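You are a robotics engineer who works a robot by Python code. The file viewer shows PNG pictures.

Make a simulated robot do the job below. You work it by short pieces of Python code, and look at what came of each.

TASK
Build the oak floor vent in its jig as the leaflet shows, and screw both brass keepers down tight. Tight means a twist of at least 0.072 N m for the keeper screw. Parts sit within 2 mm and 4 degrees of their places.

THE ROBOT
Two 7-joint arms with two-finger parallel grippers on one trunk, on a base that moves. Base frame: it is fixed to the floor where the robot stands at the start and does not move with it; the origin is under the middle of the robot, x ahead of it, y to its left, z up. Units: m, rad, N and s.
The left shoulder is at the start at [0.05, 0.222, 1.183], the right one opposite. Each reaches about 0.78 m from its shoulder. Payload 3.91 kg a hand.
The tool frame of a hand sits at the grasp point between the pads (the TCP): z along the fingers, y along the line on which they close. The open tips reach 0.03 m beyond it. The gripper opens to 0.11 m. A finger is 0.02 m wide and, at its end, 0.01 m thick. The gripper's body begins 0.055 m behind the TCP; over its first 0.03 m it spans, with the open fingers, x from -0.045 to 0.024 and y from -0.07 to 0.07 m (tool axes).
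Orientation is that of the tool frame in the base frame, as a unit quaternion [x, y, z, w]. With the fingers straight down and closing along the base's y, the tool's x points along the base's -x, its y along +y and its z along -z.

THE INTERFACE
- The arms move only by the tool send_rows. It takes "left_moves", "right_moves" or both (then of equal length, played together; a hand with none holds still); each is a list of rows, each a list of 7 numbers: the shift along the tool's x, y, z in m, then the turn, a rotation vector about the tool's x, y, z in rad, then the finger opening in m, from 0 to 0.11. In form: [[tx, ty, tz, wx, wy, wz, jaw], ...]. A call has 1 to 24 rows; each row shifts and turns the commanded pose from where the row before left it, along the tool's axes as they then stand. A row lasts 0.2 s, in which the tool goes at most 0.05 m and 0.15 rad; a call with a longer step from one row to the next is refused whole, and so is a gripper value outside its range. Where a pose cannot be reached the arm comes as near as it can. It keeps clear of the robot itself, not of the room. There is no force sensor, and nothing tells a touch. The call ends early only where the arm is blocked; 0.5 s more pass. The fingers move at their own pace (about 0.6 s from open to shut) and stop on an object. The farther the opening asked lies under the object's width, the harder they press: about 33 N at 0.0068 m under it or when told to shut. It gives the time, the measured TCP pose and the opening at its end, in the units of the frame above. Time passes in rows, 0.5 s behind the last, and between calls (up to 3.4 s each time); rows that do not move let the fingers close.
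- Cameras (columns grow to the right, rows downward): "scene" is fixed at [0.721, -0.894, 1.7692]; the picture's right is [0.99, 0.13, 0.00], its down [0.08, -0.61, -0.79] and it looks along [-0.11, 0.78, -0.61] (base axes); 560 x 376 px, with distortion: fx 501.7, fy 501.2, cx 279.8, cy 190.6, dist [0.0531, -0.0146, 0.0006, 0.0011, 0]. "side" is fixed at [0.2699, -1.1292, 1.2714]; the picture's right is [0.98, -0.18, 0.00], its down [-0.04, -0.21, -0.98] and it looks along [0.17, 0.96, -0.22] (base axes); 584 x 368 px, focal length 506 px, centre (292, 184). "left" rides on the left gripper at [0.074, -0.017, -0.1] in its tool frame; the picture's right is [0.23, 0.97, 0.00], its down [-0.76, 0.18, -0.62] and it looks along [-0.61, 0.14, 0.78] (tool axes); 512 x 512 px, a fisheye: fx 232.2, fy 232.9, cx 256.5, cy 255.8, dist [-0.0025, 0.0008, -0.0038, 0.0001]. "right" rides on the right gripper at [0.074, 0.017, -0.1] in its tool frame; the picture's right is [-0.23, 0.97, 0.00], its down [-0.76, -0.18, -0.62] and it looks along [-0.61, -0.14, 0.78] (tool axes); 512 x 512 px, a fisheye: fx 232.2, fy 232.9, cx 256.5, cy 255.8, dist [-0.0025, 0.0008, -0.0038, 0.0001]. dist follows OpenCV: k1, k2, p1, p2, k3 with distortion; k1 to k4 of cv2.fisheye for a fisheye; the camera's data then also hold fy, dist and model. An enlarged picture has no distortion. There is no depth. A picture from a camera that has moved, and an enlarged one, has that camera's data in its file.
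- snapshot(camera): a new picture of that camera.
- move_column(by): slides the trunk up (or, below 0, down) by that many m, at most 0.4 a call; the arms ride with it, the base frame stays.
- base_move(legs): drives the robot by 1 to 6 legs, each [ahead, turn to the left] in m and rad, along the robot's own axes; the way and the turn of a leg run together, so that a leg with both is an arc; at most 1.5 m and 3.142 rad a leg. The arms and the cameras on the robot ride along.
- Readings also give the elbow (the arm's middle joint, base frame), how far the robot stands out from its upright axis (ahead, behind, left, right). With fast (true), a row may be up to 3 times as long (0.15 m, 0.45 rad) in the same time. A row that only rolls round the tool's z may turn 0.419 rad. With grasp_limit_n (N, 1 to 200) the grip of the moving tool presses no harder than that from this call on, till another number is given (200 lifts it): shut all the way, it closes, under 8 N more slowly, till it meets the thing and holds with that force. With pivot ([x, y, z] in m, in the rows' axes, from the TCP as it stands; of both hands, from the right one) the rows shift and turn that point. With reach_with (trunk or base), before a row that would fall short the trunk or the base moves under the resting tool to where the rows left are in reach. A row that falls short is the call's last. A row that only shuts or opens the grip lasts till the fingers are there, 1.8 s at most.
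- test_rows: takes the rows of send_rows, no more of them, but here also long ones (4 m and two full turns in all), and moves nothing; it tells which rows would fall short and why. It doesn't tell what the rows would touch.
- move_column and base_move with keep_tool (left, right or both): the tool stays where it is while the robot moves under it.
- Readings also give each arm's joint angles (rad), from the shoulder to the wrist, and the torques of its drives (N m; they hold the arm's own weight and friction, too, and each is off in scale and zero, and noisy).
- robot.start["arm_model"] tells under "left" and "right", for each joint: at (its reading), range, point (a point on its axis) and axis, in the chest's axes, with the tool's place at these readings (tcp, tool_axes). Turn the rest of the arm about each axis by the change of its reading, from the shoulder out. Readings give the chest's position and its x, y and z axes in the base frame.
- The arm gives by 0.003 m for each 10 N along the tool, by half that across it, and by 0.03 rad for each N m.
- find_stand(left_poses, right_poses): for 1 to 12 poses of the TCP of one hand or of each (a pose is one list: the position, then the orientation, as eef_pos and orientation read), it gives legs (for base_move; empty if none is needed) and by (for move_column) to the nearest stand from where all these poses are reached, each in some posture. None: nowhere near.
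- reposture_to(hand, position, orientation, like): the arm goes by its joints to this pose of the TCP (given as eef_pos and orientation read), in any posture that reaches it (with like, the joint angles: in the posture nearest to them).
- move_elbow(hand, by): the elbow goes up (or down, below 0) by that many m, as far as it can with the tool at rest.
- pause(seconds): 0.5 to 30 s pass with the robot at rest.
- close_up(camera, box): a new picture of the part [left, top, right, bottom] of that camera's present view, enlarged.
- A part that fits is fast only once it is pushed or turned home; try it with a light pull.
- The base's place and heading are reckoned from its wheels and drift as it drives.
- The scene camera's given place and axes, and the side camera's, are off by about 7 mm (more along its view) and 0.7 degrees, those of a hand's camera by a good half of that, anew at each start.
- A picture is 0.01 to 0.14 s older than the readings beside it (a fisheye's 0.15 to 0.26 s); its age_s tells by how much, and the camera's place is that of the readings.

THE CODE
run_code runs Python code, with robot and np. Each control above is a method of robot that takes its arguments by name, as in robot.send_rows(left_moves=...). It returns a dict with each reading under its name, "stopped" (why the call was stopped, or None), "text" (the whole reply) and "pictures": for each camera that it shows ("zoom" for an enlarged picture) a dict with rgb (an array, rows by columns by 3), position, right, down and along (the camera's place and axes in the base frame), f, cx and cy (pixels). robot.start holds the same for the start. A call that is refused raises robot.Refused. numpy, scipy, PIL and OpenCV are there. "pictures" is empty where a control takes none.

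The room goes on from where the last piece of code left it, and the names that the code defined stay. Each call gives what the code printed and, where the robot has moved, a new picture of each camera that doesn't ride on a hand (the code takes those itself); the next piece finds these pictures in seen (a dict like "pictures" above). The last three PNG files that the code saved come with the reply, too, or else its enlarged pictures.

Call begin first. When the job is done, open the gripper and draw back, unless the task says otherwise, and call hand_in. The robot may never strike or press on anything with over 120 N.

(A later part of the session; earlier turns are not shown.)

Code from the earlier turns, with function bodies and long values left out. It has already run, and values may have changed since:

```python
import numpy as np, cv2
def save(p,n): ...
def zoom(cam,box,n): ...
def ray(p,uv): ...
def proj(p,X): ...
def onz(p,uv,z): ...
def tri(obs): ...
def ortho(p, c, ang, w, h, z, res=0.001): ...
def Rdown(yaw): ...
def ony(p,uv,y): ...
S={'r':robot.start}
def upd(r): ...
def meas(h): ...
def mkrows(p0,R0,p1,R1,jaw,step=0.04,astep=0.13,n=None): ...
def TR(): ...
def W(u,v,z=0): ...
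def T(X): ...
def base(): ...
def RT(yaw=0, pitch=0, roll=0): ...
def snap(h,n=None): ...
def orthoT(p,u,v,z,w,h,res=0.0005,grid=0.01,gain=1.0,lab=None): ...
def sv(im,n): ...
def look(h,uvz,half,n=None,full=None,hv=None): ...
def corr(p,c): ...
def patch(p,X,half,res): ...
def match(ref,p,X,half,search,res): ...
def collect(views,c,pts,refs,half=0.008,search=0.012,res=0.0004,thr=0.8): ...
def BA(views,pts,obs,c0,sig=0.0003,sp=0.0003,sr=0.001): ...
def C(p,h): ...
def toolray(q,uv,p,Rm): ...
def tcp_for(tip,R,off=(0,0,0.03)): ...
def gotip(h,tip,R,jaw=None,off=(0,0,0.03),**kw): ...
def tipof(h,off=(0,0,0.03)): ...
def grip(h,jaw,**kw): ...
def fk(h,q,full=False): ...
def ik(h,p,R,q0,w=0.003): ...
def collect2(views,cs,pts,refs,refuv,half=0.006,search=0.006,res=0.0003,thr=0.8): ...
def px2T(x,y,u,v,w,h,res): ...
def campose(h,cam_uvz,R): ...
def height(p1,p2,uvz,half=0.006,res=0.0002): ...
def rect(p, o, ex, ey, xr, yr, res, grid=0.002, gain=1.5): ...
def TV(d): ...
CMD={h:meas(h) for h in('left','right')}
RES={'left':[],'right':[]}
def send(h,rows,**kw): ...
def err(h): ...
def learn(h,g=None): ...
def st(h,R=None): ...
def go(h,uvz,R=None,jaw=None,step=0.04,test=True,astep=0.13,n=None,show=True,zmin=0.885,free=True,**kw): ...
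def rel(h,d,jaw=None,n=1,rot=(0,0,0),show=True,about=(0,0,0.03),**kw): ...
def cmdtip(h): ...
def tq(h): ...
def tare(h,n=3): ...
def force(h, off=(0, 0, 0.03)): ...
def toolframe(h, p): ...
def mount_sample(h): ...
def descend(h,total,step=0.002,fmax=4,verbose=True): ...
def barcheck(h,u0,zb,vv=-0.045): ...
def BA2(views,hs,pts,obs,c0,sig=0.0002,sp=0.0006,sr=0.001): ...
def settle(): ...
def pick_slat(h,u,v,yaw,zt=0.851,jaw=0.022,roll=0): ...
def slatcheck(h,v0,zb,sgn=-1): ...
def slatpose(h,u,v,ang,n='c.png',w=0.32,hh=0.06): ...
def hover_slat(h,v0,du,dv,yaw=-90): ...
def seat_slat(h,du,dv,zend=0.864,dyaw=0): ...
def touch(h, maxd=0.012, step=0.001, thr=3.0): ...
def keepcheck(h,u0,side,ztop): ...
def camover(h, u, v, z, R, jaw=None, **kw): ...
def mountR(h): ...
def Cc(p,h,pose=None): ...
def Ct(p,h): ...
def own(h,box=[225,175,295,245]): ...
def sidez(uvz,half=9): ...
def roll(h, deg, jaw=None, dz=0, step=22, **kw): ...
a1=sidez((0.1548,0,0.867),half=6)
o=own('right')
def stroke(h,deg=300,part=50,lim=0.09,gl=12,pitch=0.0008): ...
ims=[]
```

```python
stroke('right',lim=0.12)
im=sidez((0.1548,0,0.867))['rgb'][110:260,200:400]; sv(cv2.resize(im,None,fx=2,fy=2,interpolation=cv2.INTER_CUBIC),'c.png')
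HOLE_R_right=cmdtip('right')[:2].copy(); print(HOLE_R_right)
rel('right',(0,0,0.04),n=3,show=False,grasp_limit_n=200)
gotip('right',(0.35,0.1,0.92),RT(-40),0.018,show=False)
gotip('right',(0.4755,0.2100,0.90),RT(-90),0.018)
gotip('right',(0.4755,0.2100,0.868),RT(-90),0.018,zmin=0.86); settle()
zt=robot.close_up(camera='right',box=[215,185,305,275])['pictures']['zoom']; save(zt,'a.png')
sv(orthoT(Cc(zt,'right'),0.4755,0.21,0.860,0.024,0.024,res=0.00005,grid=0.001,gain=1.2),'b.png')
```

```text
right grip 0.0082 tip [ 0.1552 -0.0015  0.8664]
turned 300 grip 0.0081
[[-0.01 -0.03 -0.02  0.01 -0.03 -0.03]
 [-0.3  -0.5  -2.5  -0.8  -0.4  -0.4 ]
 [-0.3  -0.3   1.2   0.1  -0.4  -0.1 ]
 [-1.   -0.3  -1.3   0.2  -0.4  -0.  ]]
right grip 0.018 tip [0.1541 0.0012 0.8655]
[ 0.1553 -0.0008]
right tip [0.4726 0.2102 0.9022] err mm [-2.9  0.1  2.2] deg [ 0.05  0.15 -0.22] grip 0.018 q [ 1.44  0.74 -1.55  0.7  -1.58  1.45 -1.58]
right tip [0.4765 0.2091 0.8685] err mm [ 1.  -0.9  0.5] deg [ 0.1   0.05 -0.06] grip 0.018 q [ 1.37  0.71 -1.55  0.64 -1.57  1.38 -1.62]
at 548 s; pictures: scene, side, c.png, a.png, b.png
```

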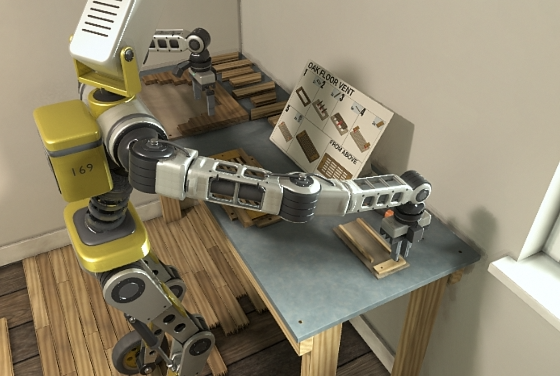

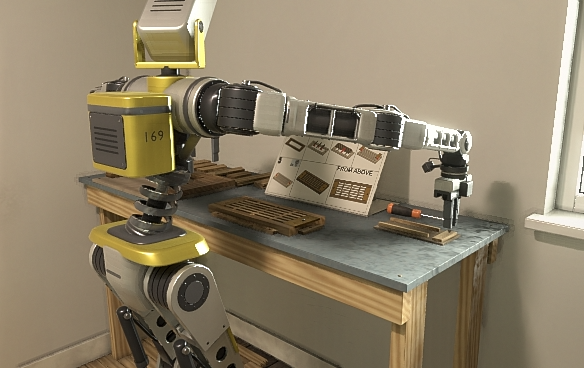

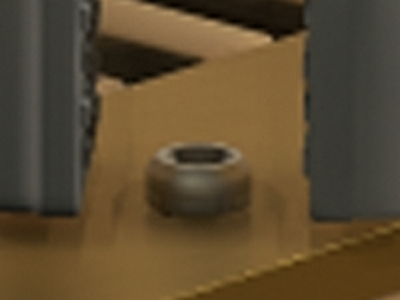

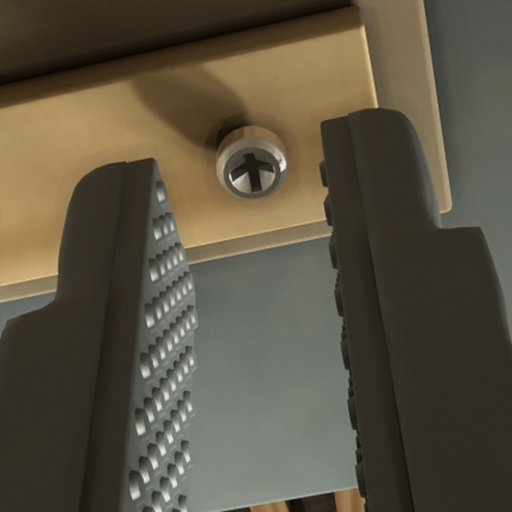

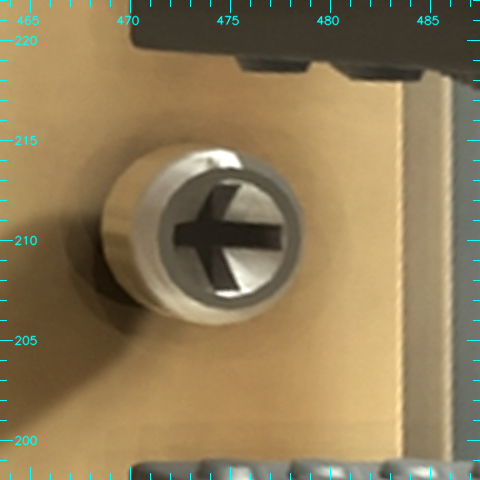

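```python
rel('right',(0,0,-0.0105),n=3,show=False)
zb=touch('right',maxd=0.008,thr=2.5); print(zb)
rel('right',(0,0,zb+0.0022-cmdtip('right')[2]),show=False); settle()
zt=robot.close_up(camera='right',box=[215,185,305,275])['pictures']['zoom']; save(zt,'a.png')
qt=Ct(zt,'right'); print(proj(qt,np.array([0,0.0003,0.0253])))
```

```text
[(np.float64(0.8561), np.float64(1.1)), (np.float64(0.8551), np.float64(1.0)), (np.float64(0.8541), np.float64(1.0)), (np.float64(0.8531), np.float64(0.9)), (np.float64(0.8521), np.float64(2.0)), (np.float64(0.8511), np.float64(2.6)), (np.float64(0.8501), np.float64(5.1))]
0.8519028905015721
[[255.5714 229.9083]]
at 554 s; pictures: scene, side, a.png
```

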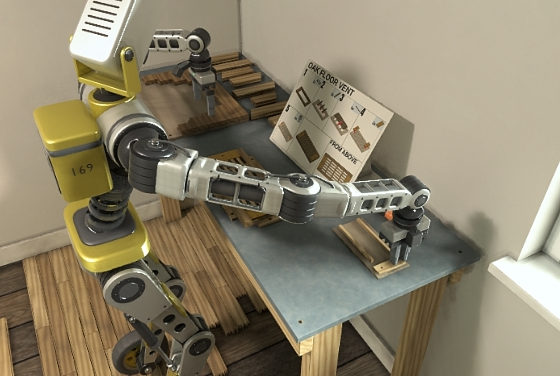

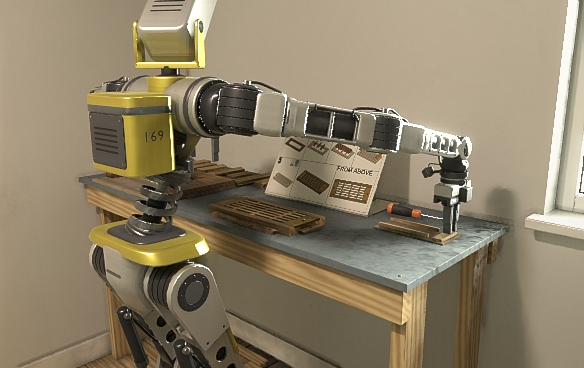

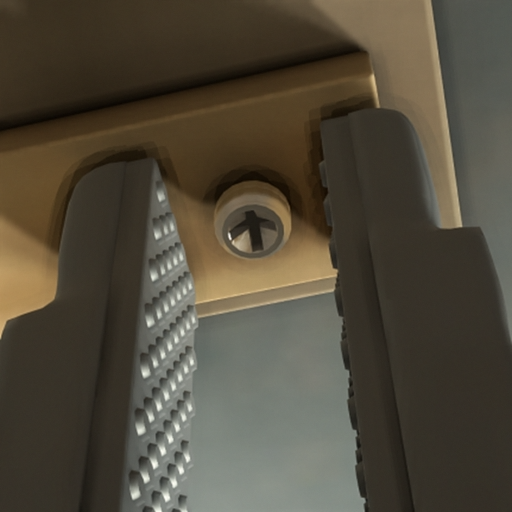

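```python
rel('right',(0,-0.0002,0.0006),show=False); tare('right',2)
grip('right',0.0); print(force('right'))
for i in range(3): rel('right',(0,0,0.004),show=False); print(force('right'))
rel('right',(0,0,0.03),n=2,show=False); settle()
save(own('right'),'a.png')
gotip('left',(-0.42,-0.05,0.98),RT(0),0.11,show=False)
gotip('right',(0.25,0.05,0.92),RT(-100),show=False)
gotip('right',(-0.153,-0.0004,0.91),RT(-143))
gotip('right',(-0.153,-0.0004,0.878),RT(-143),zmin=0.87); settle()
o1=own('right'); O1=Cc(o1,'right')
roll('right',-90); settle(); o2=own('right'); O2=Cc(o2,'right'); st('right')
roll('right',-90); settle(); o3=own('right'); O3=Cc(o3,'right'); st('right'); print(cmdtip('right'))
sv(np.hstack([o['rgb'][200:420,140:380] for o in(o1,o2,o3)]),'b.png')
sv(np.hstack([orthoT(z,-0.153,0,0.864,0.02,0.02,res=0.00005,grid=0.001,gain=1.5) for z in(O1,O2,O3)]),'c.png')
```

```text
right grip 0.008 tip [0.4755 0.2092 0.8559]
[-0.0858  0.1082  0.0626]
[-0.2835 -0.0361 -0.145 ]
[ 0.5122  0.1624 -0.9793]
[ 0.1207  0.1462 -0.3433]
right tip [-0.152  -0.0009  0.9093] err mm [ 1.  -0.7 -0.7] deg [0.23 0.   0.3 ] grip 0.008 q [ 1.42 -0.38 -1.59  1.07 -1.72  1.53  0.83]
right tip [-0.1537 -0.001   0.8765] err mm [-0.8 -0.7 -1.5] deg [ 0.23 -0.11 -0.21] grip 0.008 q [ 1.36 -0.39 -1.64  1.02 -1.74  1.48  0.82]
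right tip [-0.1544 -0.001   0.8772] err mm [-1.3 -0.7 -0.6] deg [ 0.22 -0.06 -0.24] grip 0.008 q [ 1.4  -0.4  -1.69  1.02 -1.68  1.44 -0.75]
right tip [-0.1542  0.0001  0.8767] err mm [-1.1  0.4 -1.1] deg [ 0.2  -0.1  -0.18] grip 0.008 q [ 1.43 -0.4  -1.73  1.02 -1.63  1.42 -2.32]
[-0.1531 -0.0005  0.8778]
at 569 s; pictures: scene, side, a.png, b.png, c.png
```

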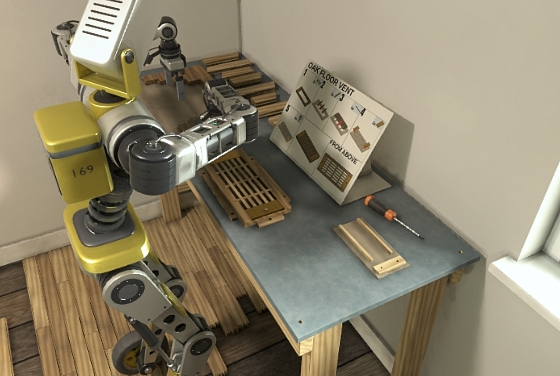

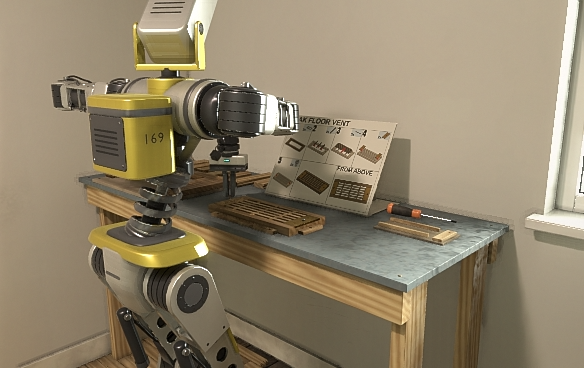

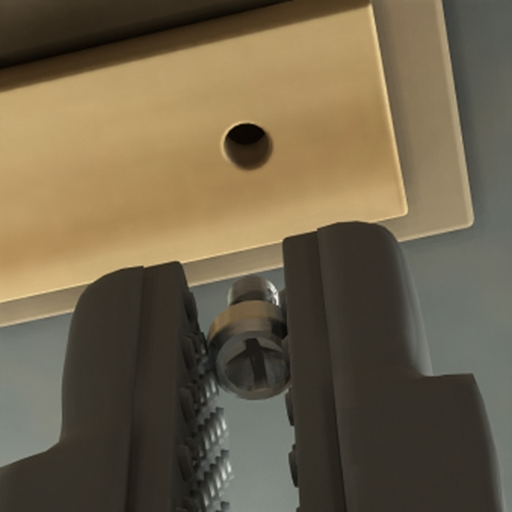

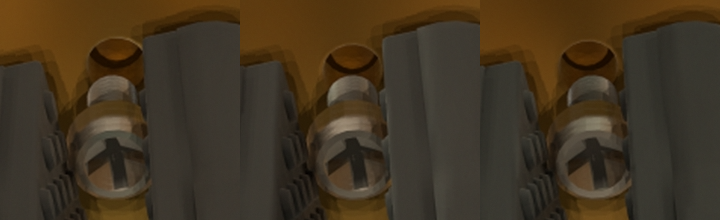

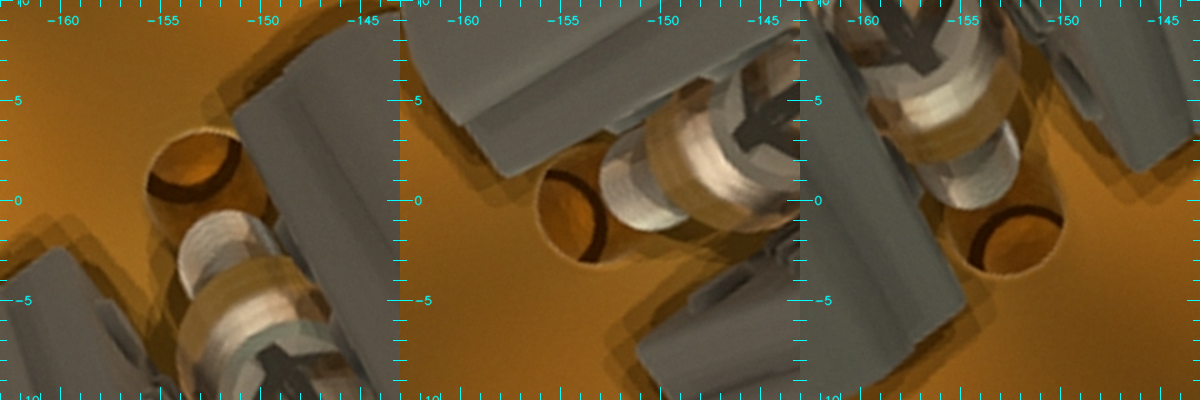

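```python
rel('right',(0.00035,0.00055,0.015),n=2,show=False)
print(S['r']['chest position'])
r=upd(robot.move_column(by=-0.06,keep_tool='both')); print(r['text']); st('right'); st('left')
```

```text
[0.191, 0.0313, 1.1836]
clock: 571.4
left_eef_pos: [0.1758, 0.5957, 1.0111]
left_orientation: [-0.305, 0.952, 0.003, 0.001]
left_grip_width: 0.1096
left_joint angles: [1.424, 1.625, -1.175, 1.906, 1.66, -1.799, 0.267]
left_joint torques: [5.03, 1.22, 4.79, -0.24, -0.04, 0.12, 0.03]
left_elbow: [-0.0788, 0.4822, 1.1315]
right_eef_pos: [0.3716, 0.4101, 0.9228]
right_orientation: [-0.59, 0.807, -0.001, 0.002]
right_grip_width: 0.008
right_joint angles: [1.557, -0.382, -1.599, 1.075, -1.576, 1.546, -2.299]
right_joint torques: [9.91, -0.71, 4.91, -0.31, 0.02, -0.01, -0.09]
right_elbow: [0.5001, 0.1498, 1.1206]
trunk travel left (down, up): [-0.367, 0.115]
robot x, y, heading: [0.194, 0.0309, 0.649]
stands out: [0.423, 0.293, 0.576, 0.293]
chest position: [0.1904, 0.0335, 1.1249]
chest axes: [[0.7979, 0.6028, 0.0], [-0.6028, 0.7979, 0.0], [0.0, 0.0, 1.0]]
right tip [-0.1543  0.0004  0.8928] err mm [-1.6  0.2 -0. ] deg [ 0.2  -0.1  -0.18] grip 0.008 q [ 1.56 -0.38 -1.6   1.08 -1.58  1.55 -2.3 ]
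left tip [-0.4194 -0.051   0.9811] err mm [ 0.7 -1.1  1.3] deg [ 0.17  0.29 -0.02] grip 0.1096 q [ 1.42  1.62 -1.18  1.91  1.66 -1.8   0.27]
at 571 s; pictures: scene, side
```

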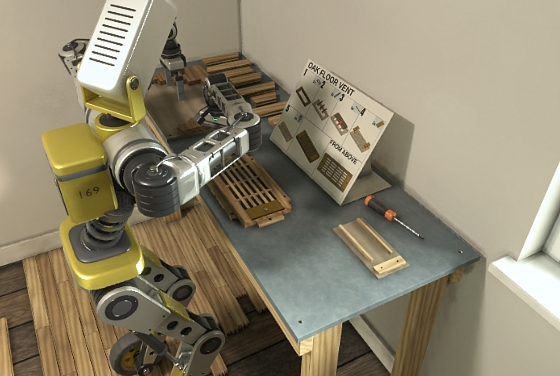

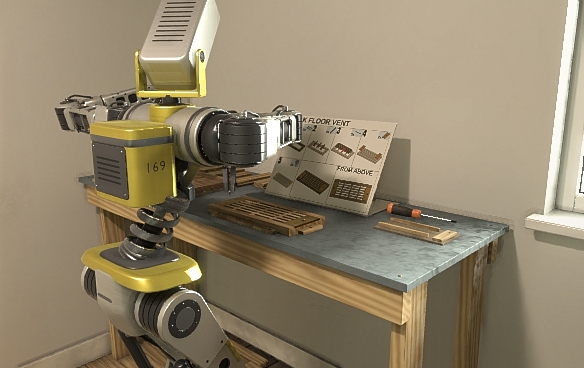

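```python
rel('right',(0,0,-0.015),n=2,show=False); settle(); o3=own('right'); O3=Cc(o3,'right'); st('right')
roll('right',90); settle(); o2=own('right'); O2=Cc(o2,'right'); st('right')
roll('right',90); settle(); o1=own('right'); O1=Cc(o1,'right'); st('right'); print(cmdtip('right'))
sv(np.hstack([orthoT(z,-0.153,0,0.863,0.02,0.02,res=0.00005,grid=0.001,gain=1.5) for z in(O1,O2,O3)]),'c.png')
```

```text
right tip [-0.1526 -0.0006  0.878 ] err mm [ 0.  -0.7  0.2] deg [ 0.2  -0.1  -0.18] grip 0.008 q [ 1.53 -0.38 -1.62  1.07 -1.59  1.52 -2.3 ]
right tip [-0.1527 -0.0006  0.8781] err mm [-0.  -0.8  0.3] deg [ 0.22 -0.06  0.11] grip 0.008 q [ 1.53 -0.38 -1.63  1.07 -1.59  1.52 -0.74]
right tip [-0.1532 -0.0008  0.8782] err mm [-0.4 -0.8  0.4] deg [-0.14  0.13  0.07] grip 0.008 q [ 1.52 -0.38 -1.61  1.07 -1.6   1.53  0.83]
[-0.1527  0.0001  0.8778]
at 576 s; pictures: scene, side, c.png
```

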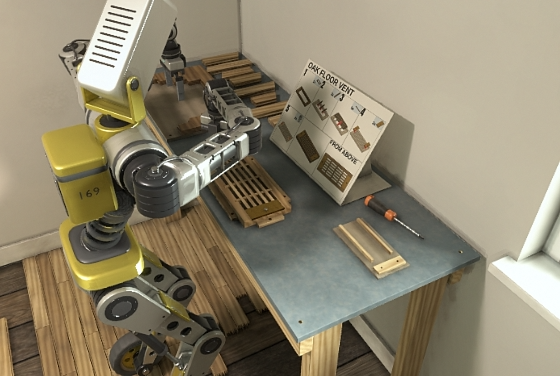

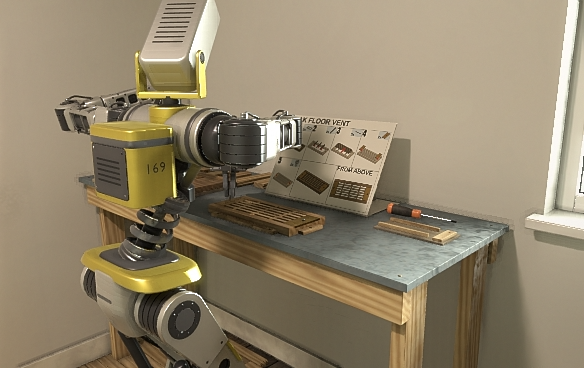

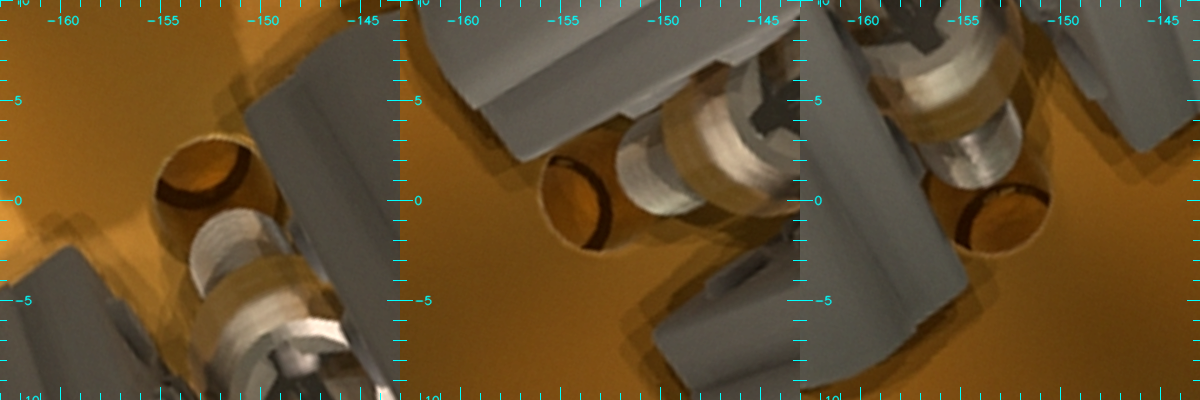

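```python
roll('right',-205); rel('right',(-0.0002,0.0003,-0.003),show=False)
zi=touch('right',maxd=0.011,thr=2.0); print(zi); st('right'); print(force('right'))
if zi is not None and zi<0.8695:
    for i in range(8):
        roll('right',40,dz=0.0008*40/360,step=10)
        print(np.round(force('right'),1),tq('right')[4:],'q7',S['r']['right_joint angles'][6],'z %.4f'%tipof('right')[2],S['r']['right_grip_width'])
        if abs(tq('right')[6])>0.2: break
save(sidez((-0.153,0,0.867)),'a.png'); save(own('right'),'b.png')
```

```text
[(np.float64(0.8733), np.float64(1.3)), (np.float64(0.8723), np.float64(0.9)), (np.float64(0.8713), np.float64(1.3)), (np.float64(0.8703), np.float64(1.2)), (np.float64(0.8693), np.float64(1.3)), (np.float64(0.8683), np.float64(0.2)), (np.float64(0.8673), np.float64(1.5)), (np.float64(0.8663), np.float64(4.0))]
0.8675684975608954
right tip [-0.1531 -0.0003  0.8665] err mm [-0.2 -0.6  0.2] deg [-0.11 -0.12 -0.14] grip 0.008 q [ 1.52 -0.39 -1.65  1.06 -1.58  1.5  -2.74]
[ 0.6717 -0.3515  4.0239]
[0.3 0.1 2.5] [0.08 0.03 0.02] q7 -2.053 z 0.8664 0.008
[-0.5 -0.8  3.2] [-0.15  0.21 -0.03] q7 -1.356 z 0.8663 0.008
[0.5 0.2 3.3] [ 0.06  0.   -0.01] q7 -0.649 z 0.8662 0.008
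[0.1 0.1 3.2] [ 0.01  0.1  -0.01] q7 0.049 z 0.8661 0.008
[0.3 0.  2.9] [ 0.01  0.05 -0.01] q7 0.742 z 0.8660 0.008
[0.2 0.2 3.5] [-0.01  0.12  0.  ] q7 1.438 z 0.8668 0.008
[-0.1  0.2  0.3] [ 0.01  0.18 -0.02] q7 2.138 z 0.8668 0.008
[ 0.1 -0.2  0. ] [-0.11  0.11 -0.01] q7 2.84 z 0.8667 0.008
at 593 s; pictures: scene, side, a.png, b.png
```

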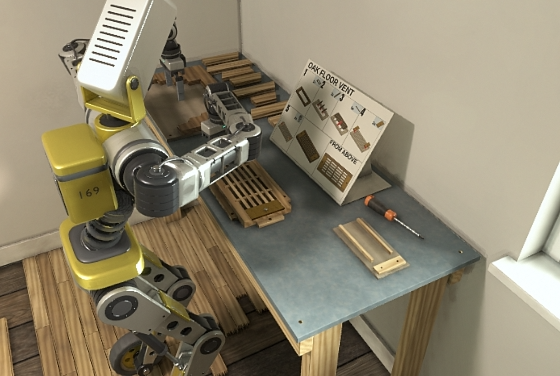

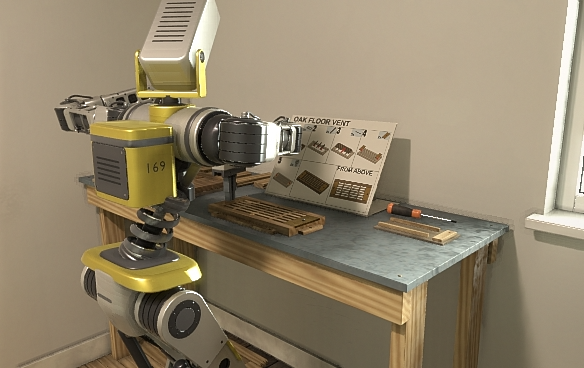

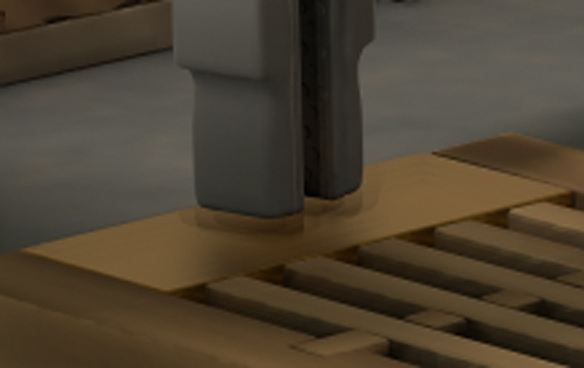

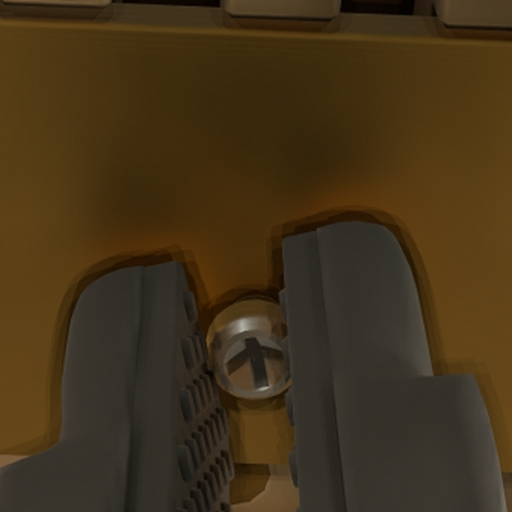

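```python
tare('right',2)
rel('right',(0,0,0.0015),show=False); Fp=force('right'); print(np.round(Fp,1),tipof('right'))
rel('right',(0,0,-0.0015),show=False); print(np.round(force('right'),1),tipof('right'))
if Fp[2]<-3:
    grip('right',0.018); roll('right',-300); settle()
    rel('right',(0,0,-0.0006),show=False)
    ims=[sidez((-0.153,0,0.867))['rgb'][110:260,180:380]]
    for k in range(3):
        stroke('right',lim=0.12); ims.append(sidez((-0.153,0,0.867))['rgb'][110:260,180:380])
    sv(cv2.resize(np.hstack(ims),None,fx=2,fy=2,interpolation=cv2.INTER_CUBIC),'a.png'); save(own('right'),'b.png')
```

```text
[-0.6  0.5 -3.5] [-0.1533 -0.0002  0.8667]
[ 0.6 -0.4  1.4] [-0.1533 -0.0002  0.8667]
right grip 0.0179 tip [-0.1534 -0.0002  0.8667]
right grip 0.0082 tip [-0.153   0.      0.8657]
turned 300 grip 0.0081
[[-0.01 -0.05 -0.06 -0.02 -0.01  0.01]
 [ 0.6  -1.2  -3.3  -2.5   0.4   0.6 ]
 [-0.1  -2.1  -0.8  -0.   -0.1  -0.1 ]
 [-0.7  -0.2  -2.8  -5.9  -3.9  -4.  ]]
right grip 0.0181 tip [-0.1532 -0.0004  0.8646]
right grip 0.008 tip [-0.1523  0.0006  0.8656]
turned 300 grip 0.008
[[-0.03 -0.03 -0.04  0.01  0.01 -0.02]
 [-1.4  -3.5  -4.8  -2.8  -2.7  -0.5 ]
 [-1.6   0.5   1.4   1.1   0.6   0.3 ]
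 [-0.1  -0.5  -1.1  -0.5  -2.2  -6.7 ]]
right grip 0.0182 tip [-0.1536 -0.0014  0.865 ]
right grip 0.0081 tip [-0.1533  0.0003  0.8665]
turned 300 grip 0.008
[[-0.01 -0.02 -0.05 -0.02 -0.11 -0.05]
 [-1.   -0.8  -2.4  -2.4  -1.   -0.2 ]
 [-1.7  -1.    0.9   0.5   0.6  -0.  ]
 [ 0.2   0.1  -0.3  -0.    0.4  -0.3 ]]
right grip 0.018 tip [-0.1541  0.0003  0.8642]
at 642 s; pictures: scene, side, a.png, b.png
```

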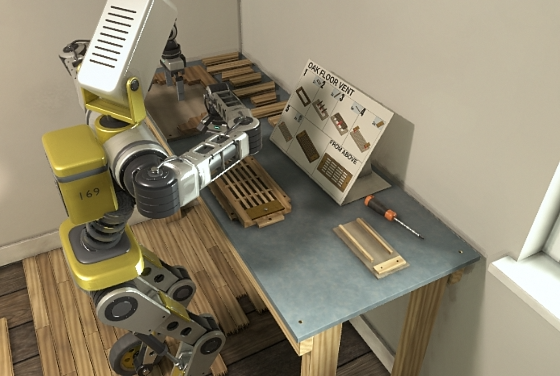

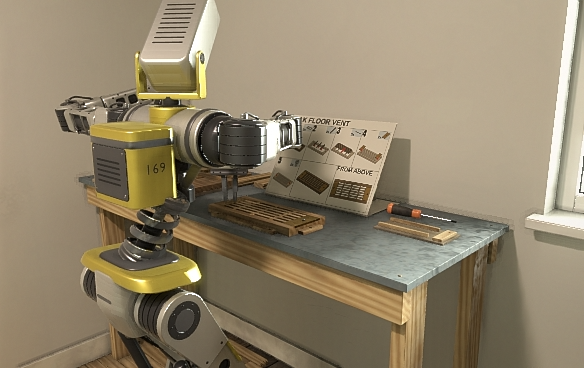

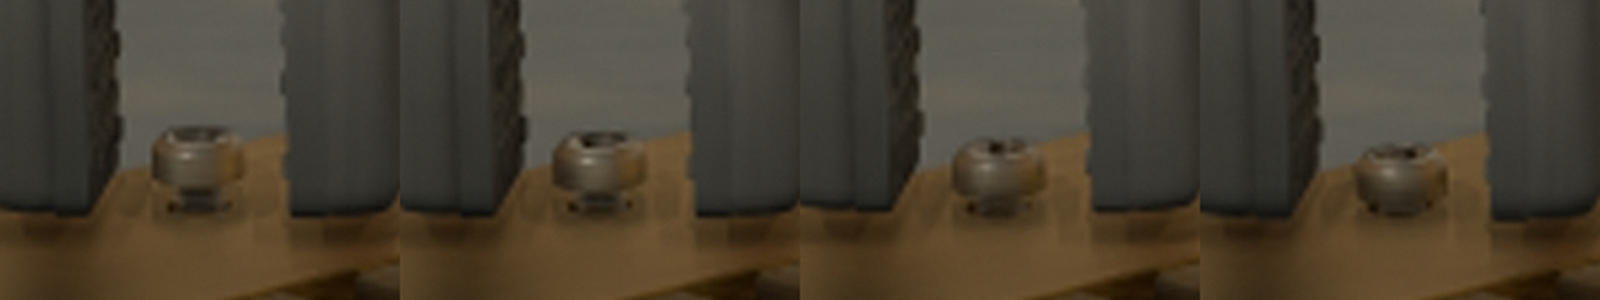

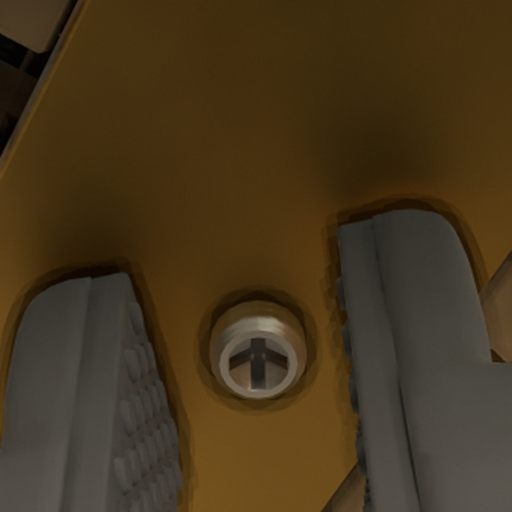

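```python
stroke('right',lim=0.12)
im=sidez((-0.153,0,0.867))['rgb'][110:260,180:380]; sv(cv2.resize(im,None,fx=2,fy=2,interpolation=cv2.INTER_CUBIC),'c.png')
HOLE_L_right=cmdtip('right')[:2].copy(); print(HOLE_L_right)
rel('right',(0,0,0.05),n=3,show=False,grasp_limit_n=200)
gotip('right',(0.25,0.08,0.94),RT(-45),0.07,show=False)
gotip('right',(0.36,0.19,0.95),RT(-90),0.07); settle()
f=snap('right','a.png'); D1=C(f,'right')
d1=C(look('right',(0.29,0.29,0.857),0.065,hv=0.035,full=f),'right'); d2=C(look('right',(0.39,0.31,0.85),0.06,hv=0.03,full=f),'right')
print(T(D1['position']))
sv(np.hstack([orthoT(d1,0.285,0.295,0.857,0.13,0.08,res=0.0002,grid=0.002,gain=1.3),orthoT(d2,0.40,0.295,0.857,0.10,0.08,res=0.0002,grid=0.002,gain=1.3)]),'b.png')
```

```text
right grip 0.008 tip [-0.1542 -0.0002  0.864 ]
turned 300 grip 0.0079
[[-0.03 -0.03  0.   -0.03 -0.02 -0.06]
 [ 0.   -2.2  -2.6  -3.3  -3.   -0.5 ]
 [-0.1   0.5   0.4   1.4   1.2   0.  ]
 [-0.8  -1.2  -2.7  -3.1  -2.5  -6.6 ]]
right grip 0.0181 tip [-0.1531  0.0004  0.8656]
[-0.1529  0.0004]
right tip [0.3595 0.1902 0.952 ] err mm [-0.5  0.2  2. ] deg [-0.05  0.1  -0.06] grip 0.0701 q [ 1.66  0.78 -1.56  1.16 -1.54  1.66 -1.16]
[0.2848 0.2032 1.0847]
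at 662 s; pictures: scene, side, c.png, a.png, b.png
```

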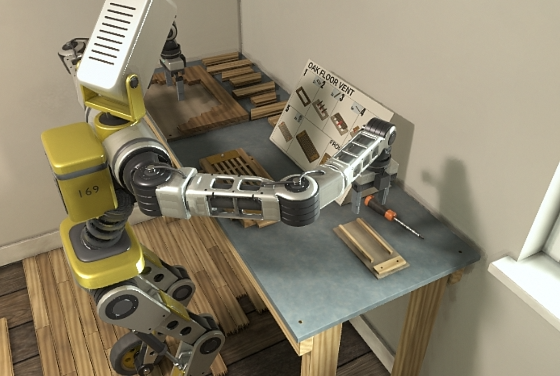

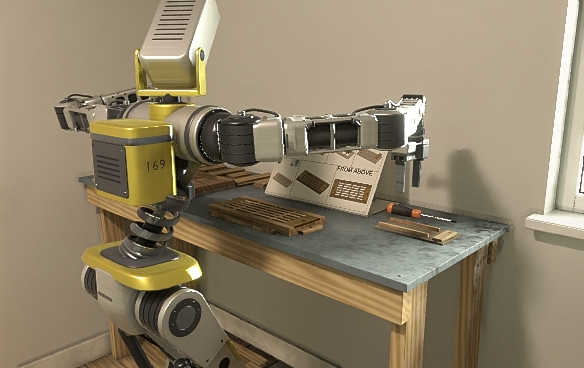

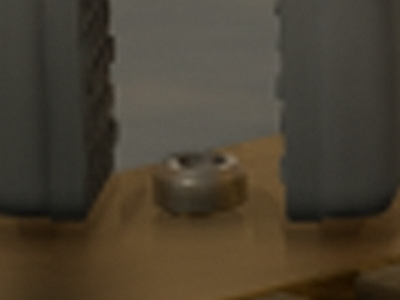

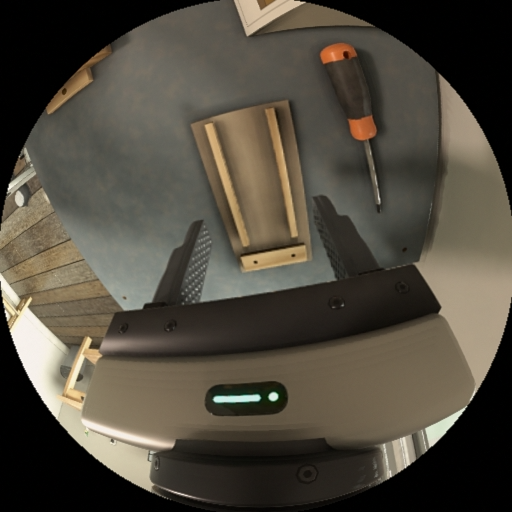

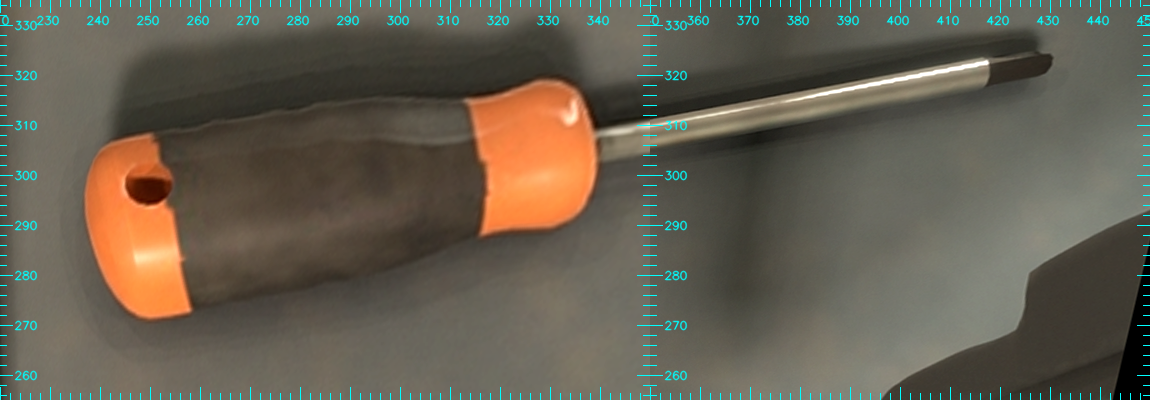

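```python
r=upd(robot.move_column(by=0.058))
for h in('left','right'):
    p,R=CMD[h]; CMD[h]=(p+np.array([0,0,0.058]),R); st(h)
gotip('left',(-0.36,-0.16,1.0),RT(-90,-15),0.11); settle()
f=snap('left','a.png'); z=look('left',(-0.1,-0.2,0.8),0.13,full=f,n='b.png'); ZH=C(z,'left'); print(T(ZH['position']),base())
```

```text
left tip [-0.4196 -0.0493  1.0381] err mm [0.4 0.6 0.3] deg [0.1  0.07 0.09] grip 0.1096 q [ 1.49  1.62 -1.24  1.9   1.66 -1.81  0.27]
right tip [0.3594 0.1893 1.0099] err mm [-0.5 -0.6  1.7] deg [-0.1   0.19  0.05] grip 0.0701 q [ 1.68  0.78 -1.6   1.17 -1.52  1.65 -1.16]
left tip [-0.3587 -0.1614  0.9994] err mm [ 1.4 -1.4 -0.6] deg [0.01 0.15 0.08] grip 0.1096 q [ 1.48  2.05 -1.39  2.24  1.92 -1.57 -1.39]
[-0.4639 -0.1819  1.1032] (np.float64(0.050900756341094325), np.float64(-0.3646991056693601), np.float64(1.6349609039904263))
at 667 s; pictures: scene, side, a.png, b.png
```

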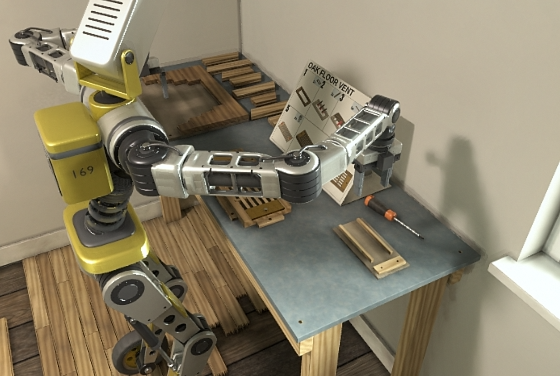

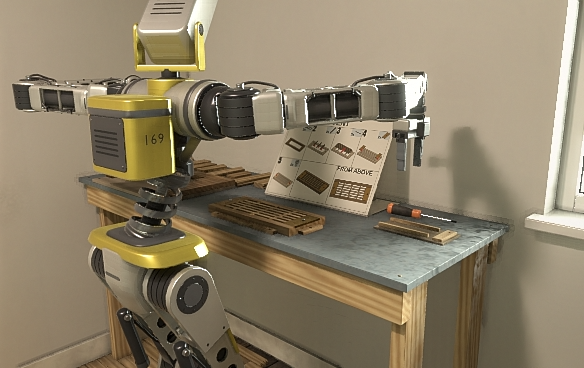

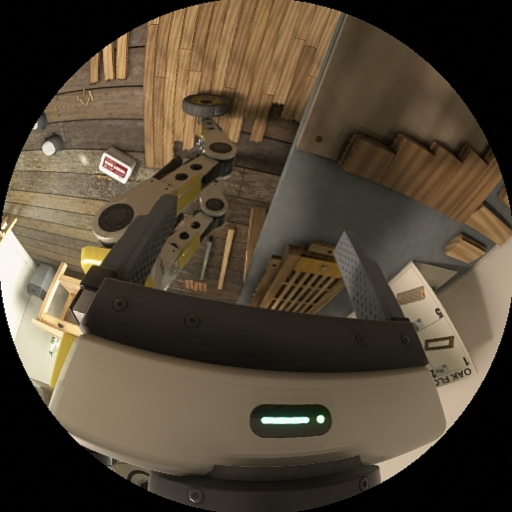

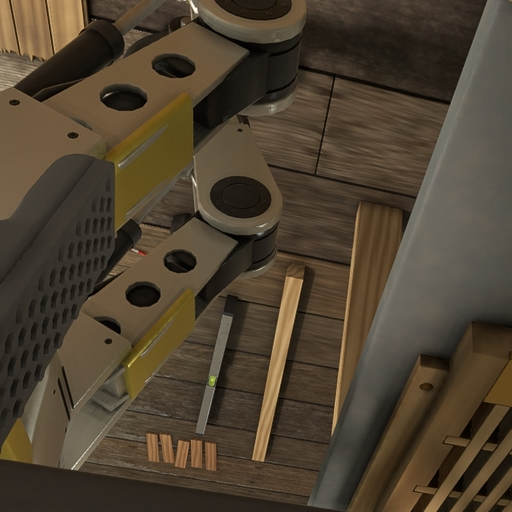

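```python
gotip('left',(-0.30,-0.08,1.0),RT(0),0.11,show=False)
gotip('right',(0.38,0.10,0.98),RT(-170),0.07,show=False)
b0=np.array(S['r']['chest position'])
r=upd(robot.base_move(legs=[[0.06,0]])); print(base(),np.array(r['chest position'])-b0); settle()
for h in('left','right'): CMD[h]=meas(h); RES[h]=[]
for k in range(3):
    rel('left',(0,0,0.01),show=False); learn('left'); rel('right',(0,0,0.005),show=False); learn('right')
gotip('right',(0.34,0.25,0.95),RT(-260),0.07); settle()
f=snap('right','a.png'); D2=C(f,'right')
d3=C(look('right',(0.29,0.29,0.857),0.065,hv=0.035,full=f),'right'); d4=C(look('right',(0.39,0.31,0.85),0.06,hv=0.03,full=f),'right')
print(T(D2['position']))
sv(np.hstack([orthoT(d3,0.285,0.295,0.857,0.13,0.08,res=0.0002,grid=0.002,gain=1.3),orthoT(d4,0.40,0.295,0.857,0.10,0.08,res=0.0002,grid=0.002,gain=1.3)]),'b.png')
z1=look('right',(0.425,0.322,0.852),0.012,full=f); z2=look('right',(0.33,0.305,0.857),0.025,full=f)
sv(np.hstack([z1['rgb'],z2['rgb']]),'c.png')
```

```text
(np.float64(0.044693510589383714), np.float64(-0.3088872780682335), np.float64(1.4630735654511793)) [ 0.0464  0.0358 -0.0004]
right tip [0.34   0.25   0.9507] err mm [-0.1 -0.1  0.7] deg [ 0.06 -0.1  -0.22] grip 0.0701 q [ 1.57  0.75 -1.62  1.19 -1.55  1.52  1.86]
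[0.4168 0.2501 1.0821]
at 682 s; pictures: scene, side, a.png, b.png, c.png
```

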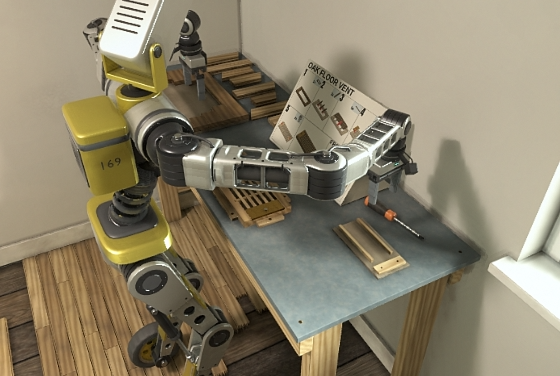

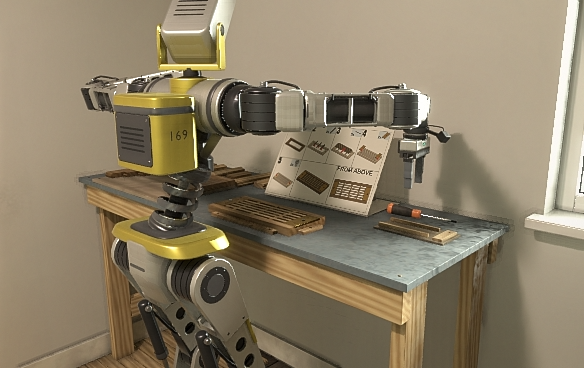

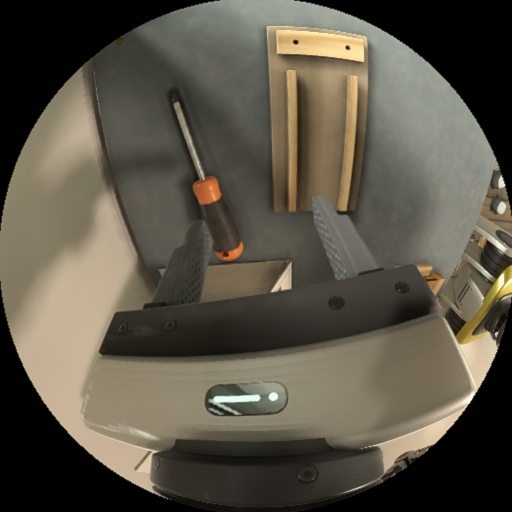

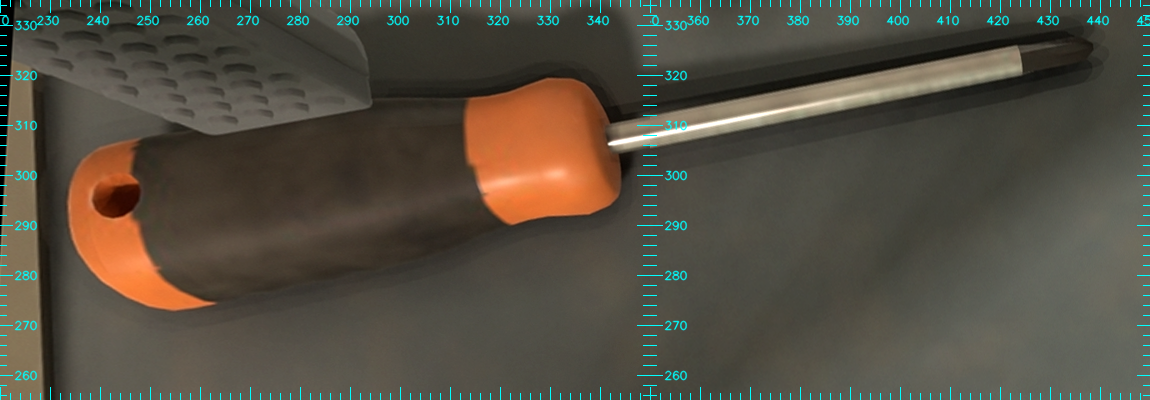

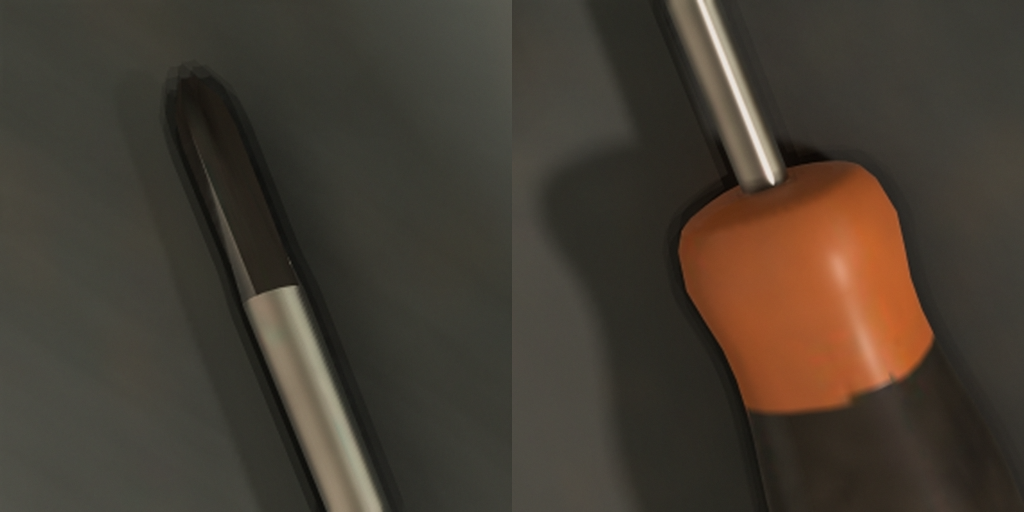

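```python
Rg=RT(-259.8,0); print(TR().inv().apply(RT(-259.8,-3).apply([1,0,0])))
Rg=RT(-259.8,-3)
gotip('right',(0.316,0.3032,0.92),Rg,0.056)
gotip('right',(0.316,0.3032,0.885),Rg,0.056,zmin=0.87); settle()
f=snap('right','a.png'); D3=C(f,'right')
d5=C(look('right',(0.31,0.30,0.857),0.05,hv=0.03,full=f),'right'); d6=C(look('right',(0.39,0.315,0.85),0.05,hv=0.025,full=f),'right')
print(T(D3['position']))
sv(np.hstack([orthoT(d5,0.285,0.295,0.855,0.13,0.08,res=0.0002,grid=0.002,gain=1.3),orthoT(d6,0.40,0.295,0.85,0.10,0.08,res=0.0002,grid=0.002,gain=1.3)]),'b.png')
zoom('side',[375,170,465,230],'c.png')
```

```text
[ 0.9828  0.1768 -0.0523]
right tip [0.3169 0.3042 0.9196] err mm [ 1.   1.1 -0.4] deg [-0.18  0.12  0.31] grip 0.0562 q [ 1.5   0.48 -1.6   0.71 -1.51  1.48  1.64]
right tip [0.317  0.3027 0.8838] err mm [ 0.9 -0.5 -1.2] deg [-0.06 -0.08  0.31] grip 0.0562 q [ 1.44  0.46 -1.6   0.67 -1.52  1.42  1.62]
[0.3999 0.3049 1.0139]
at 684 s; pictures: scene, side, a.png, b.png, c.png
```

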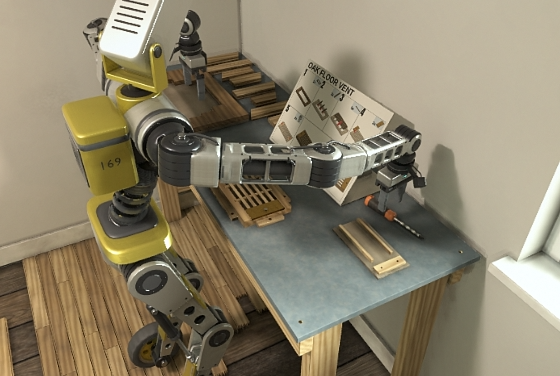

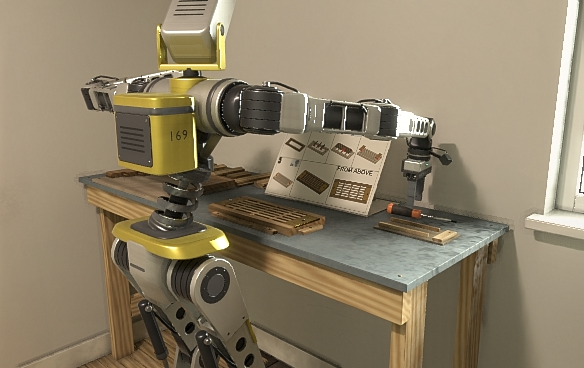

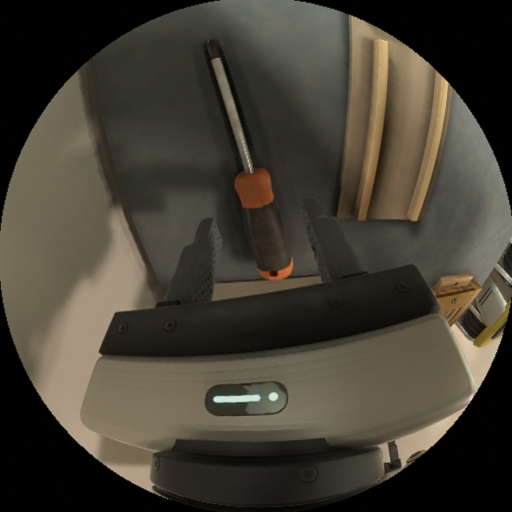

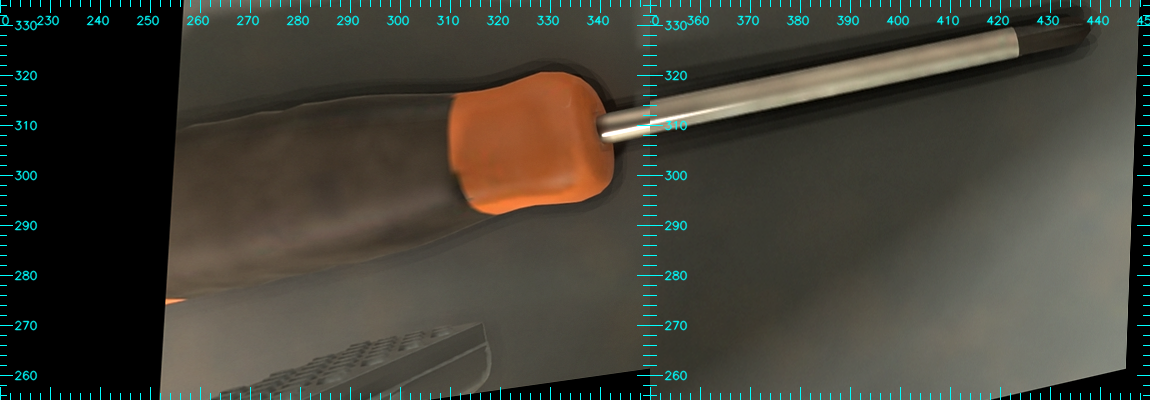

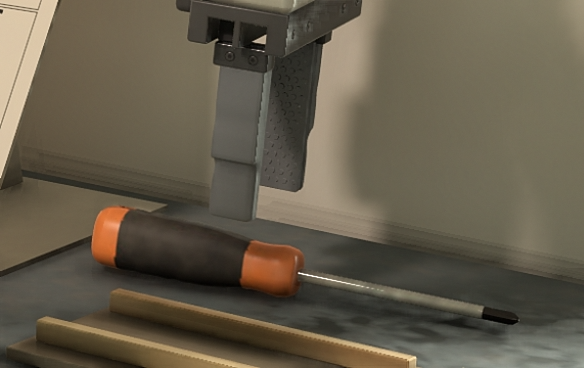

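```python
Rg=RT(-258,-5)
gotip('right',(0.3145,0.3037,0.872),Rg,0.05,zmin=0.86,free=False)
tare('right',2); ok=descend('right',0.872-0.8445,0.0045,fmax=4); 
PICK_POSE=CMD['right']; PICK_TIP=cmdtip('right').copy()
grip('right',0.0); print(force('right')); settle()
f=snap('right','a.png')
rel('right',(0,0,0.01),n=3,show=False); print(force('right'),S['r']['right_grip_width'])
rel('right',(0,0,0.03),n=3,show=False); settle()
f=snap('right','b.png')
zoom('side',[375,170,465,230],'c.png')
```

```text
right tip [0.3134 0.3044 0.8707] err mm [-1.1  0.7 -1.3] deg [ 0.13 -0.15  0.1 ] grip 0.0502 q [ 1.41  0.44 -1.58  0.62 -1.5   1.4   1.55]
[0.3145 0.3037 0.8681] meas z 0.8687 [ 0.4 -0.1 -0. ]
[0.3145 0.3037 0.8641] meas z 0.8641 [ 0.3 -0.1 -0. ]
[0.3145 0.3037 0.8602] meas z 0.8610 [ 0.1  0.2 -0.5]
[0.3145 0.3037 0.8563] meas z 0.8550 [ 0.3 -0.2 -0.2]
[0.3145 0.3037 0.8524] meas z 0.8521 [ 0.2 -0.3  0.5]
[0.3145 0.3037 0.8484] meas z 0.8499 [0.2 0.  0.1]
[0.3145 0.3037 0.8445] meas z 0.8444 [ 0.3 -0.1 -0.1]
right grip 0.0281 tip [0.3144 0.3041 0.8437]
[-0.5232  0.4195  0.0814]
[ 0.1232  0.578  -1.7406] 0.0281
at 693 s; pictures: scene, side, a.png, b.png, c.png
```

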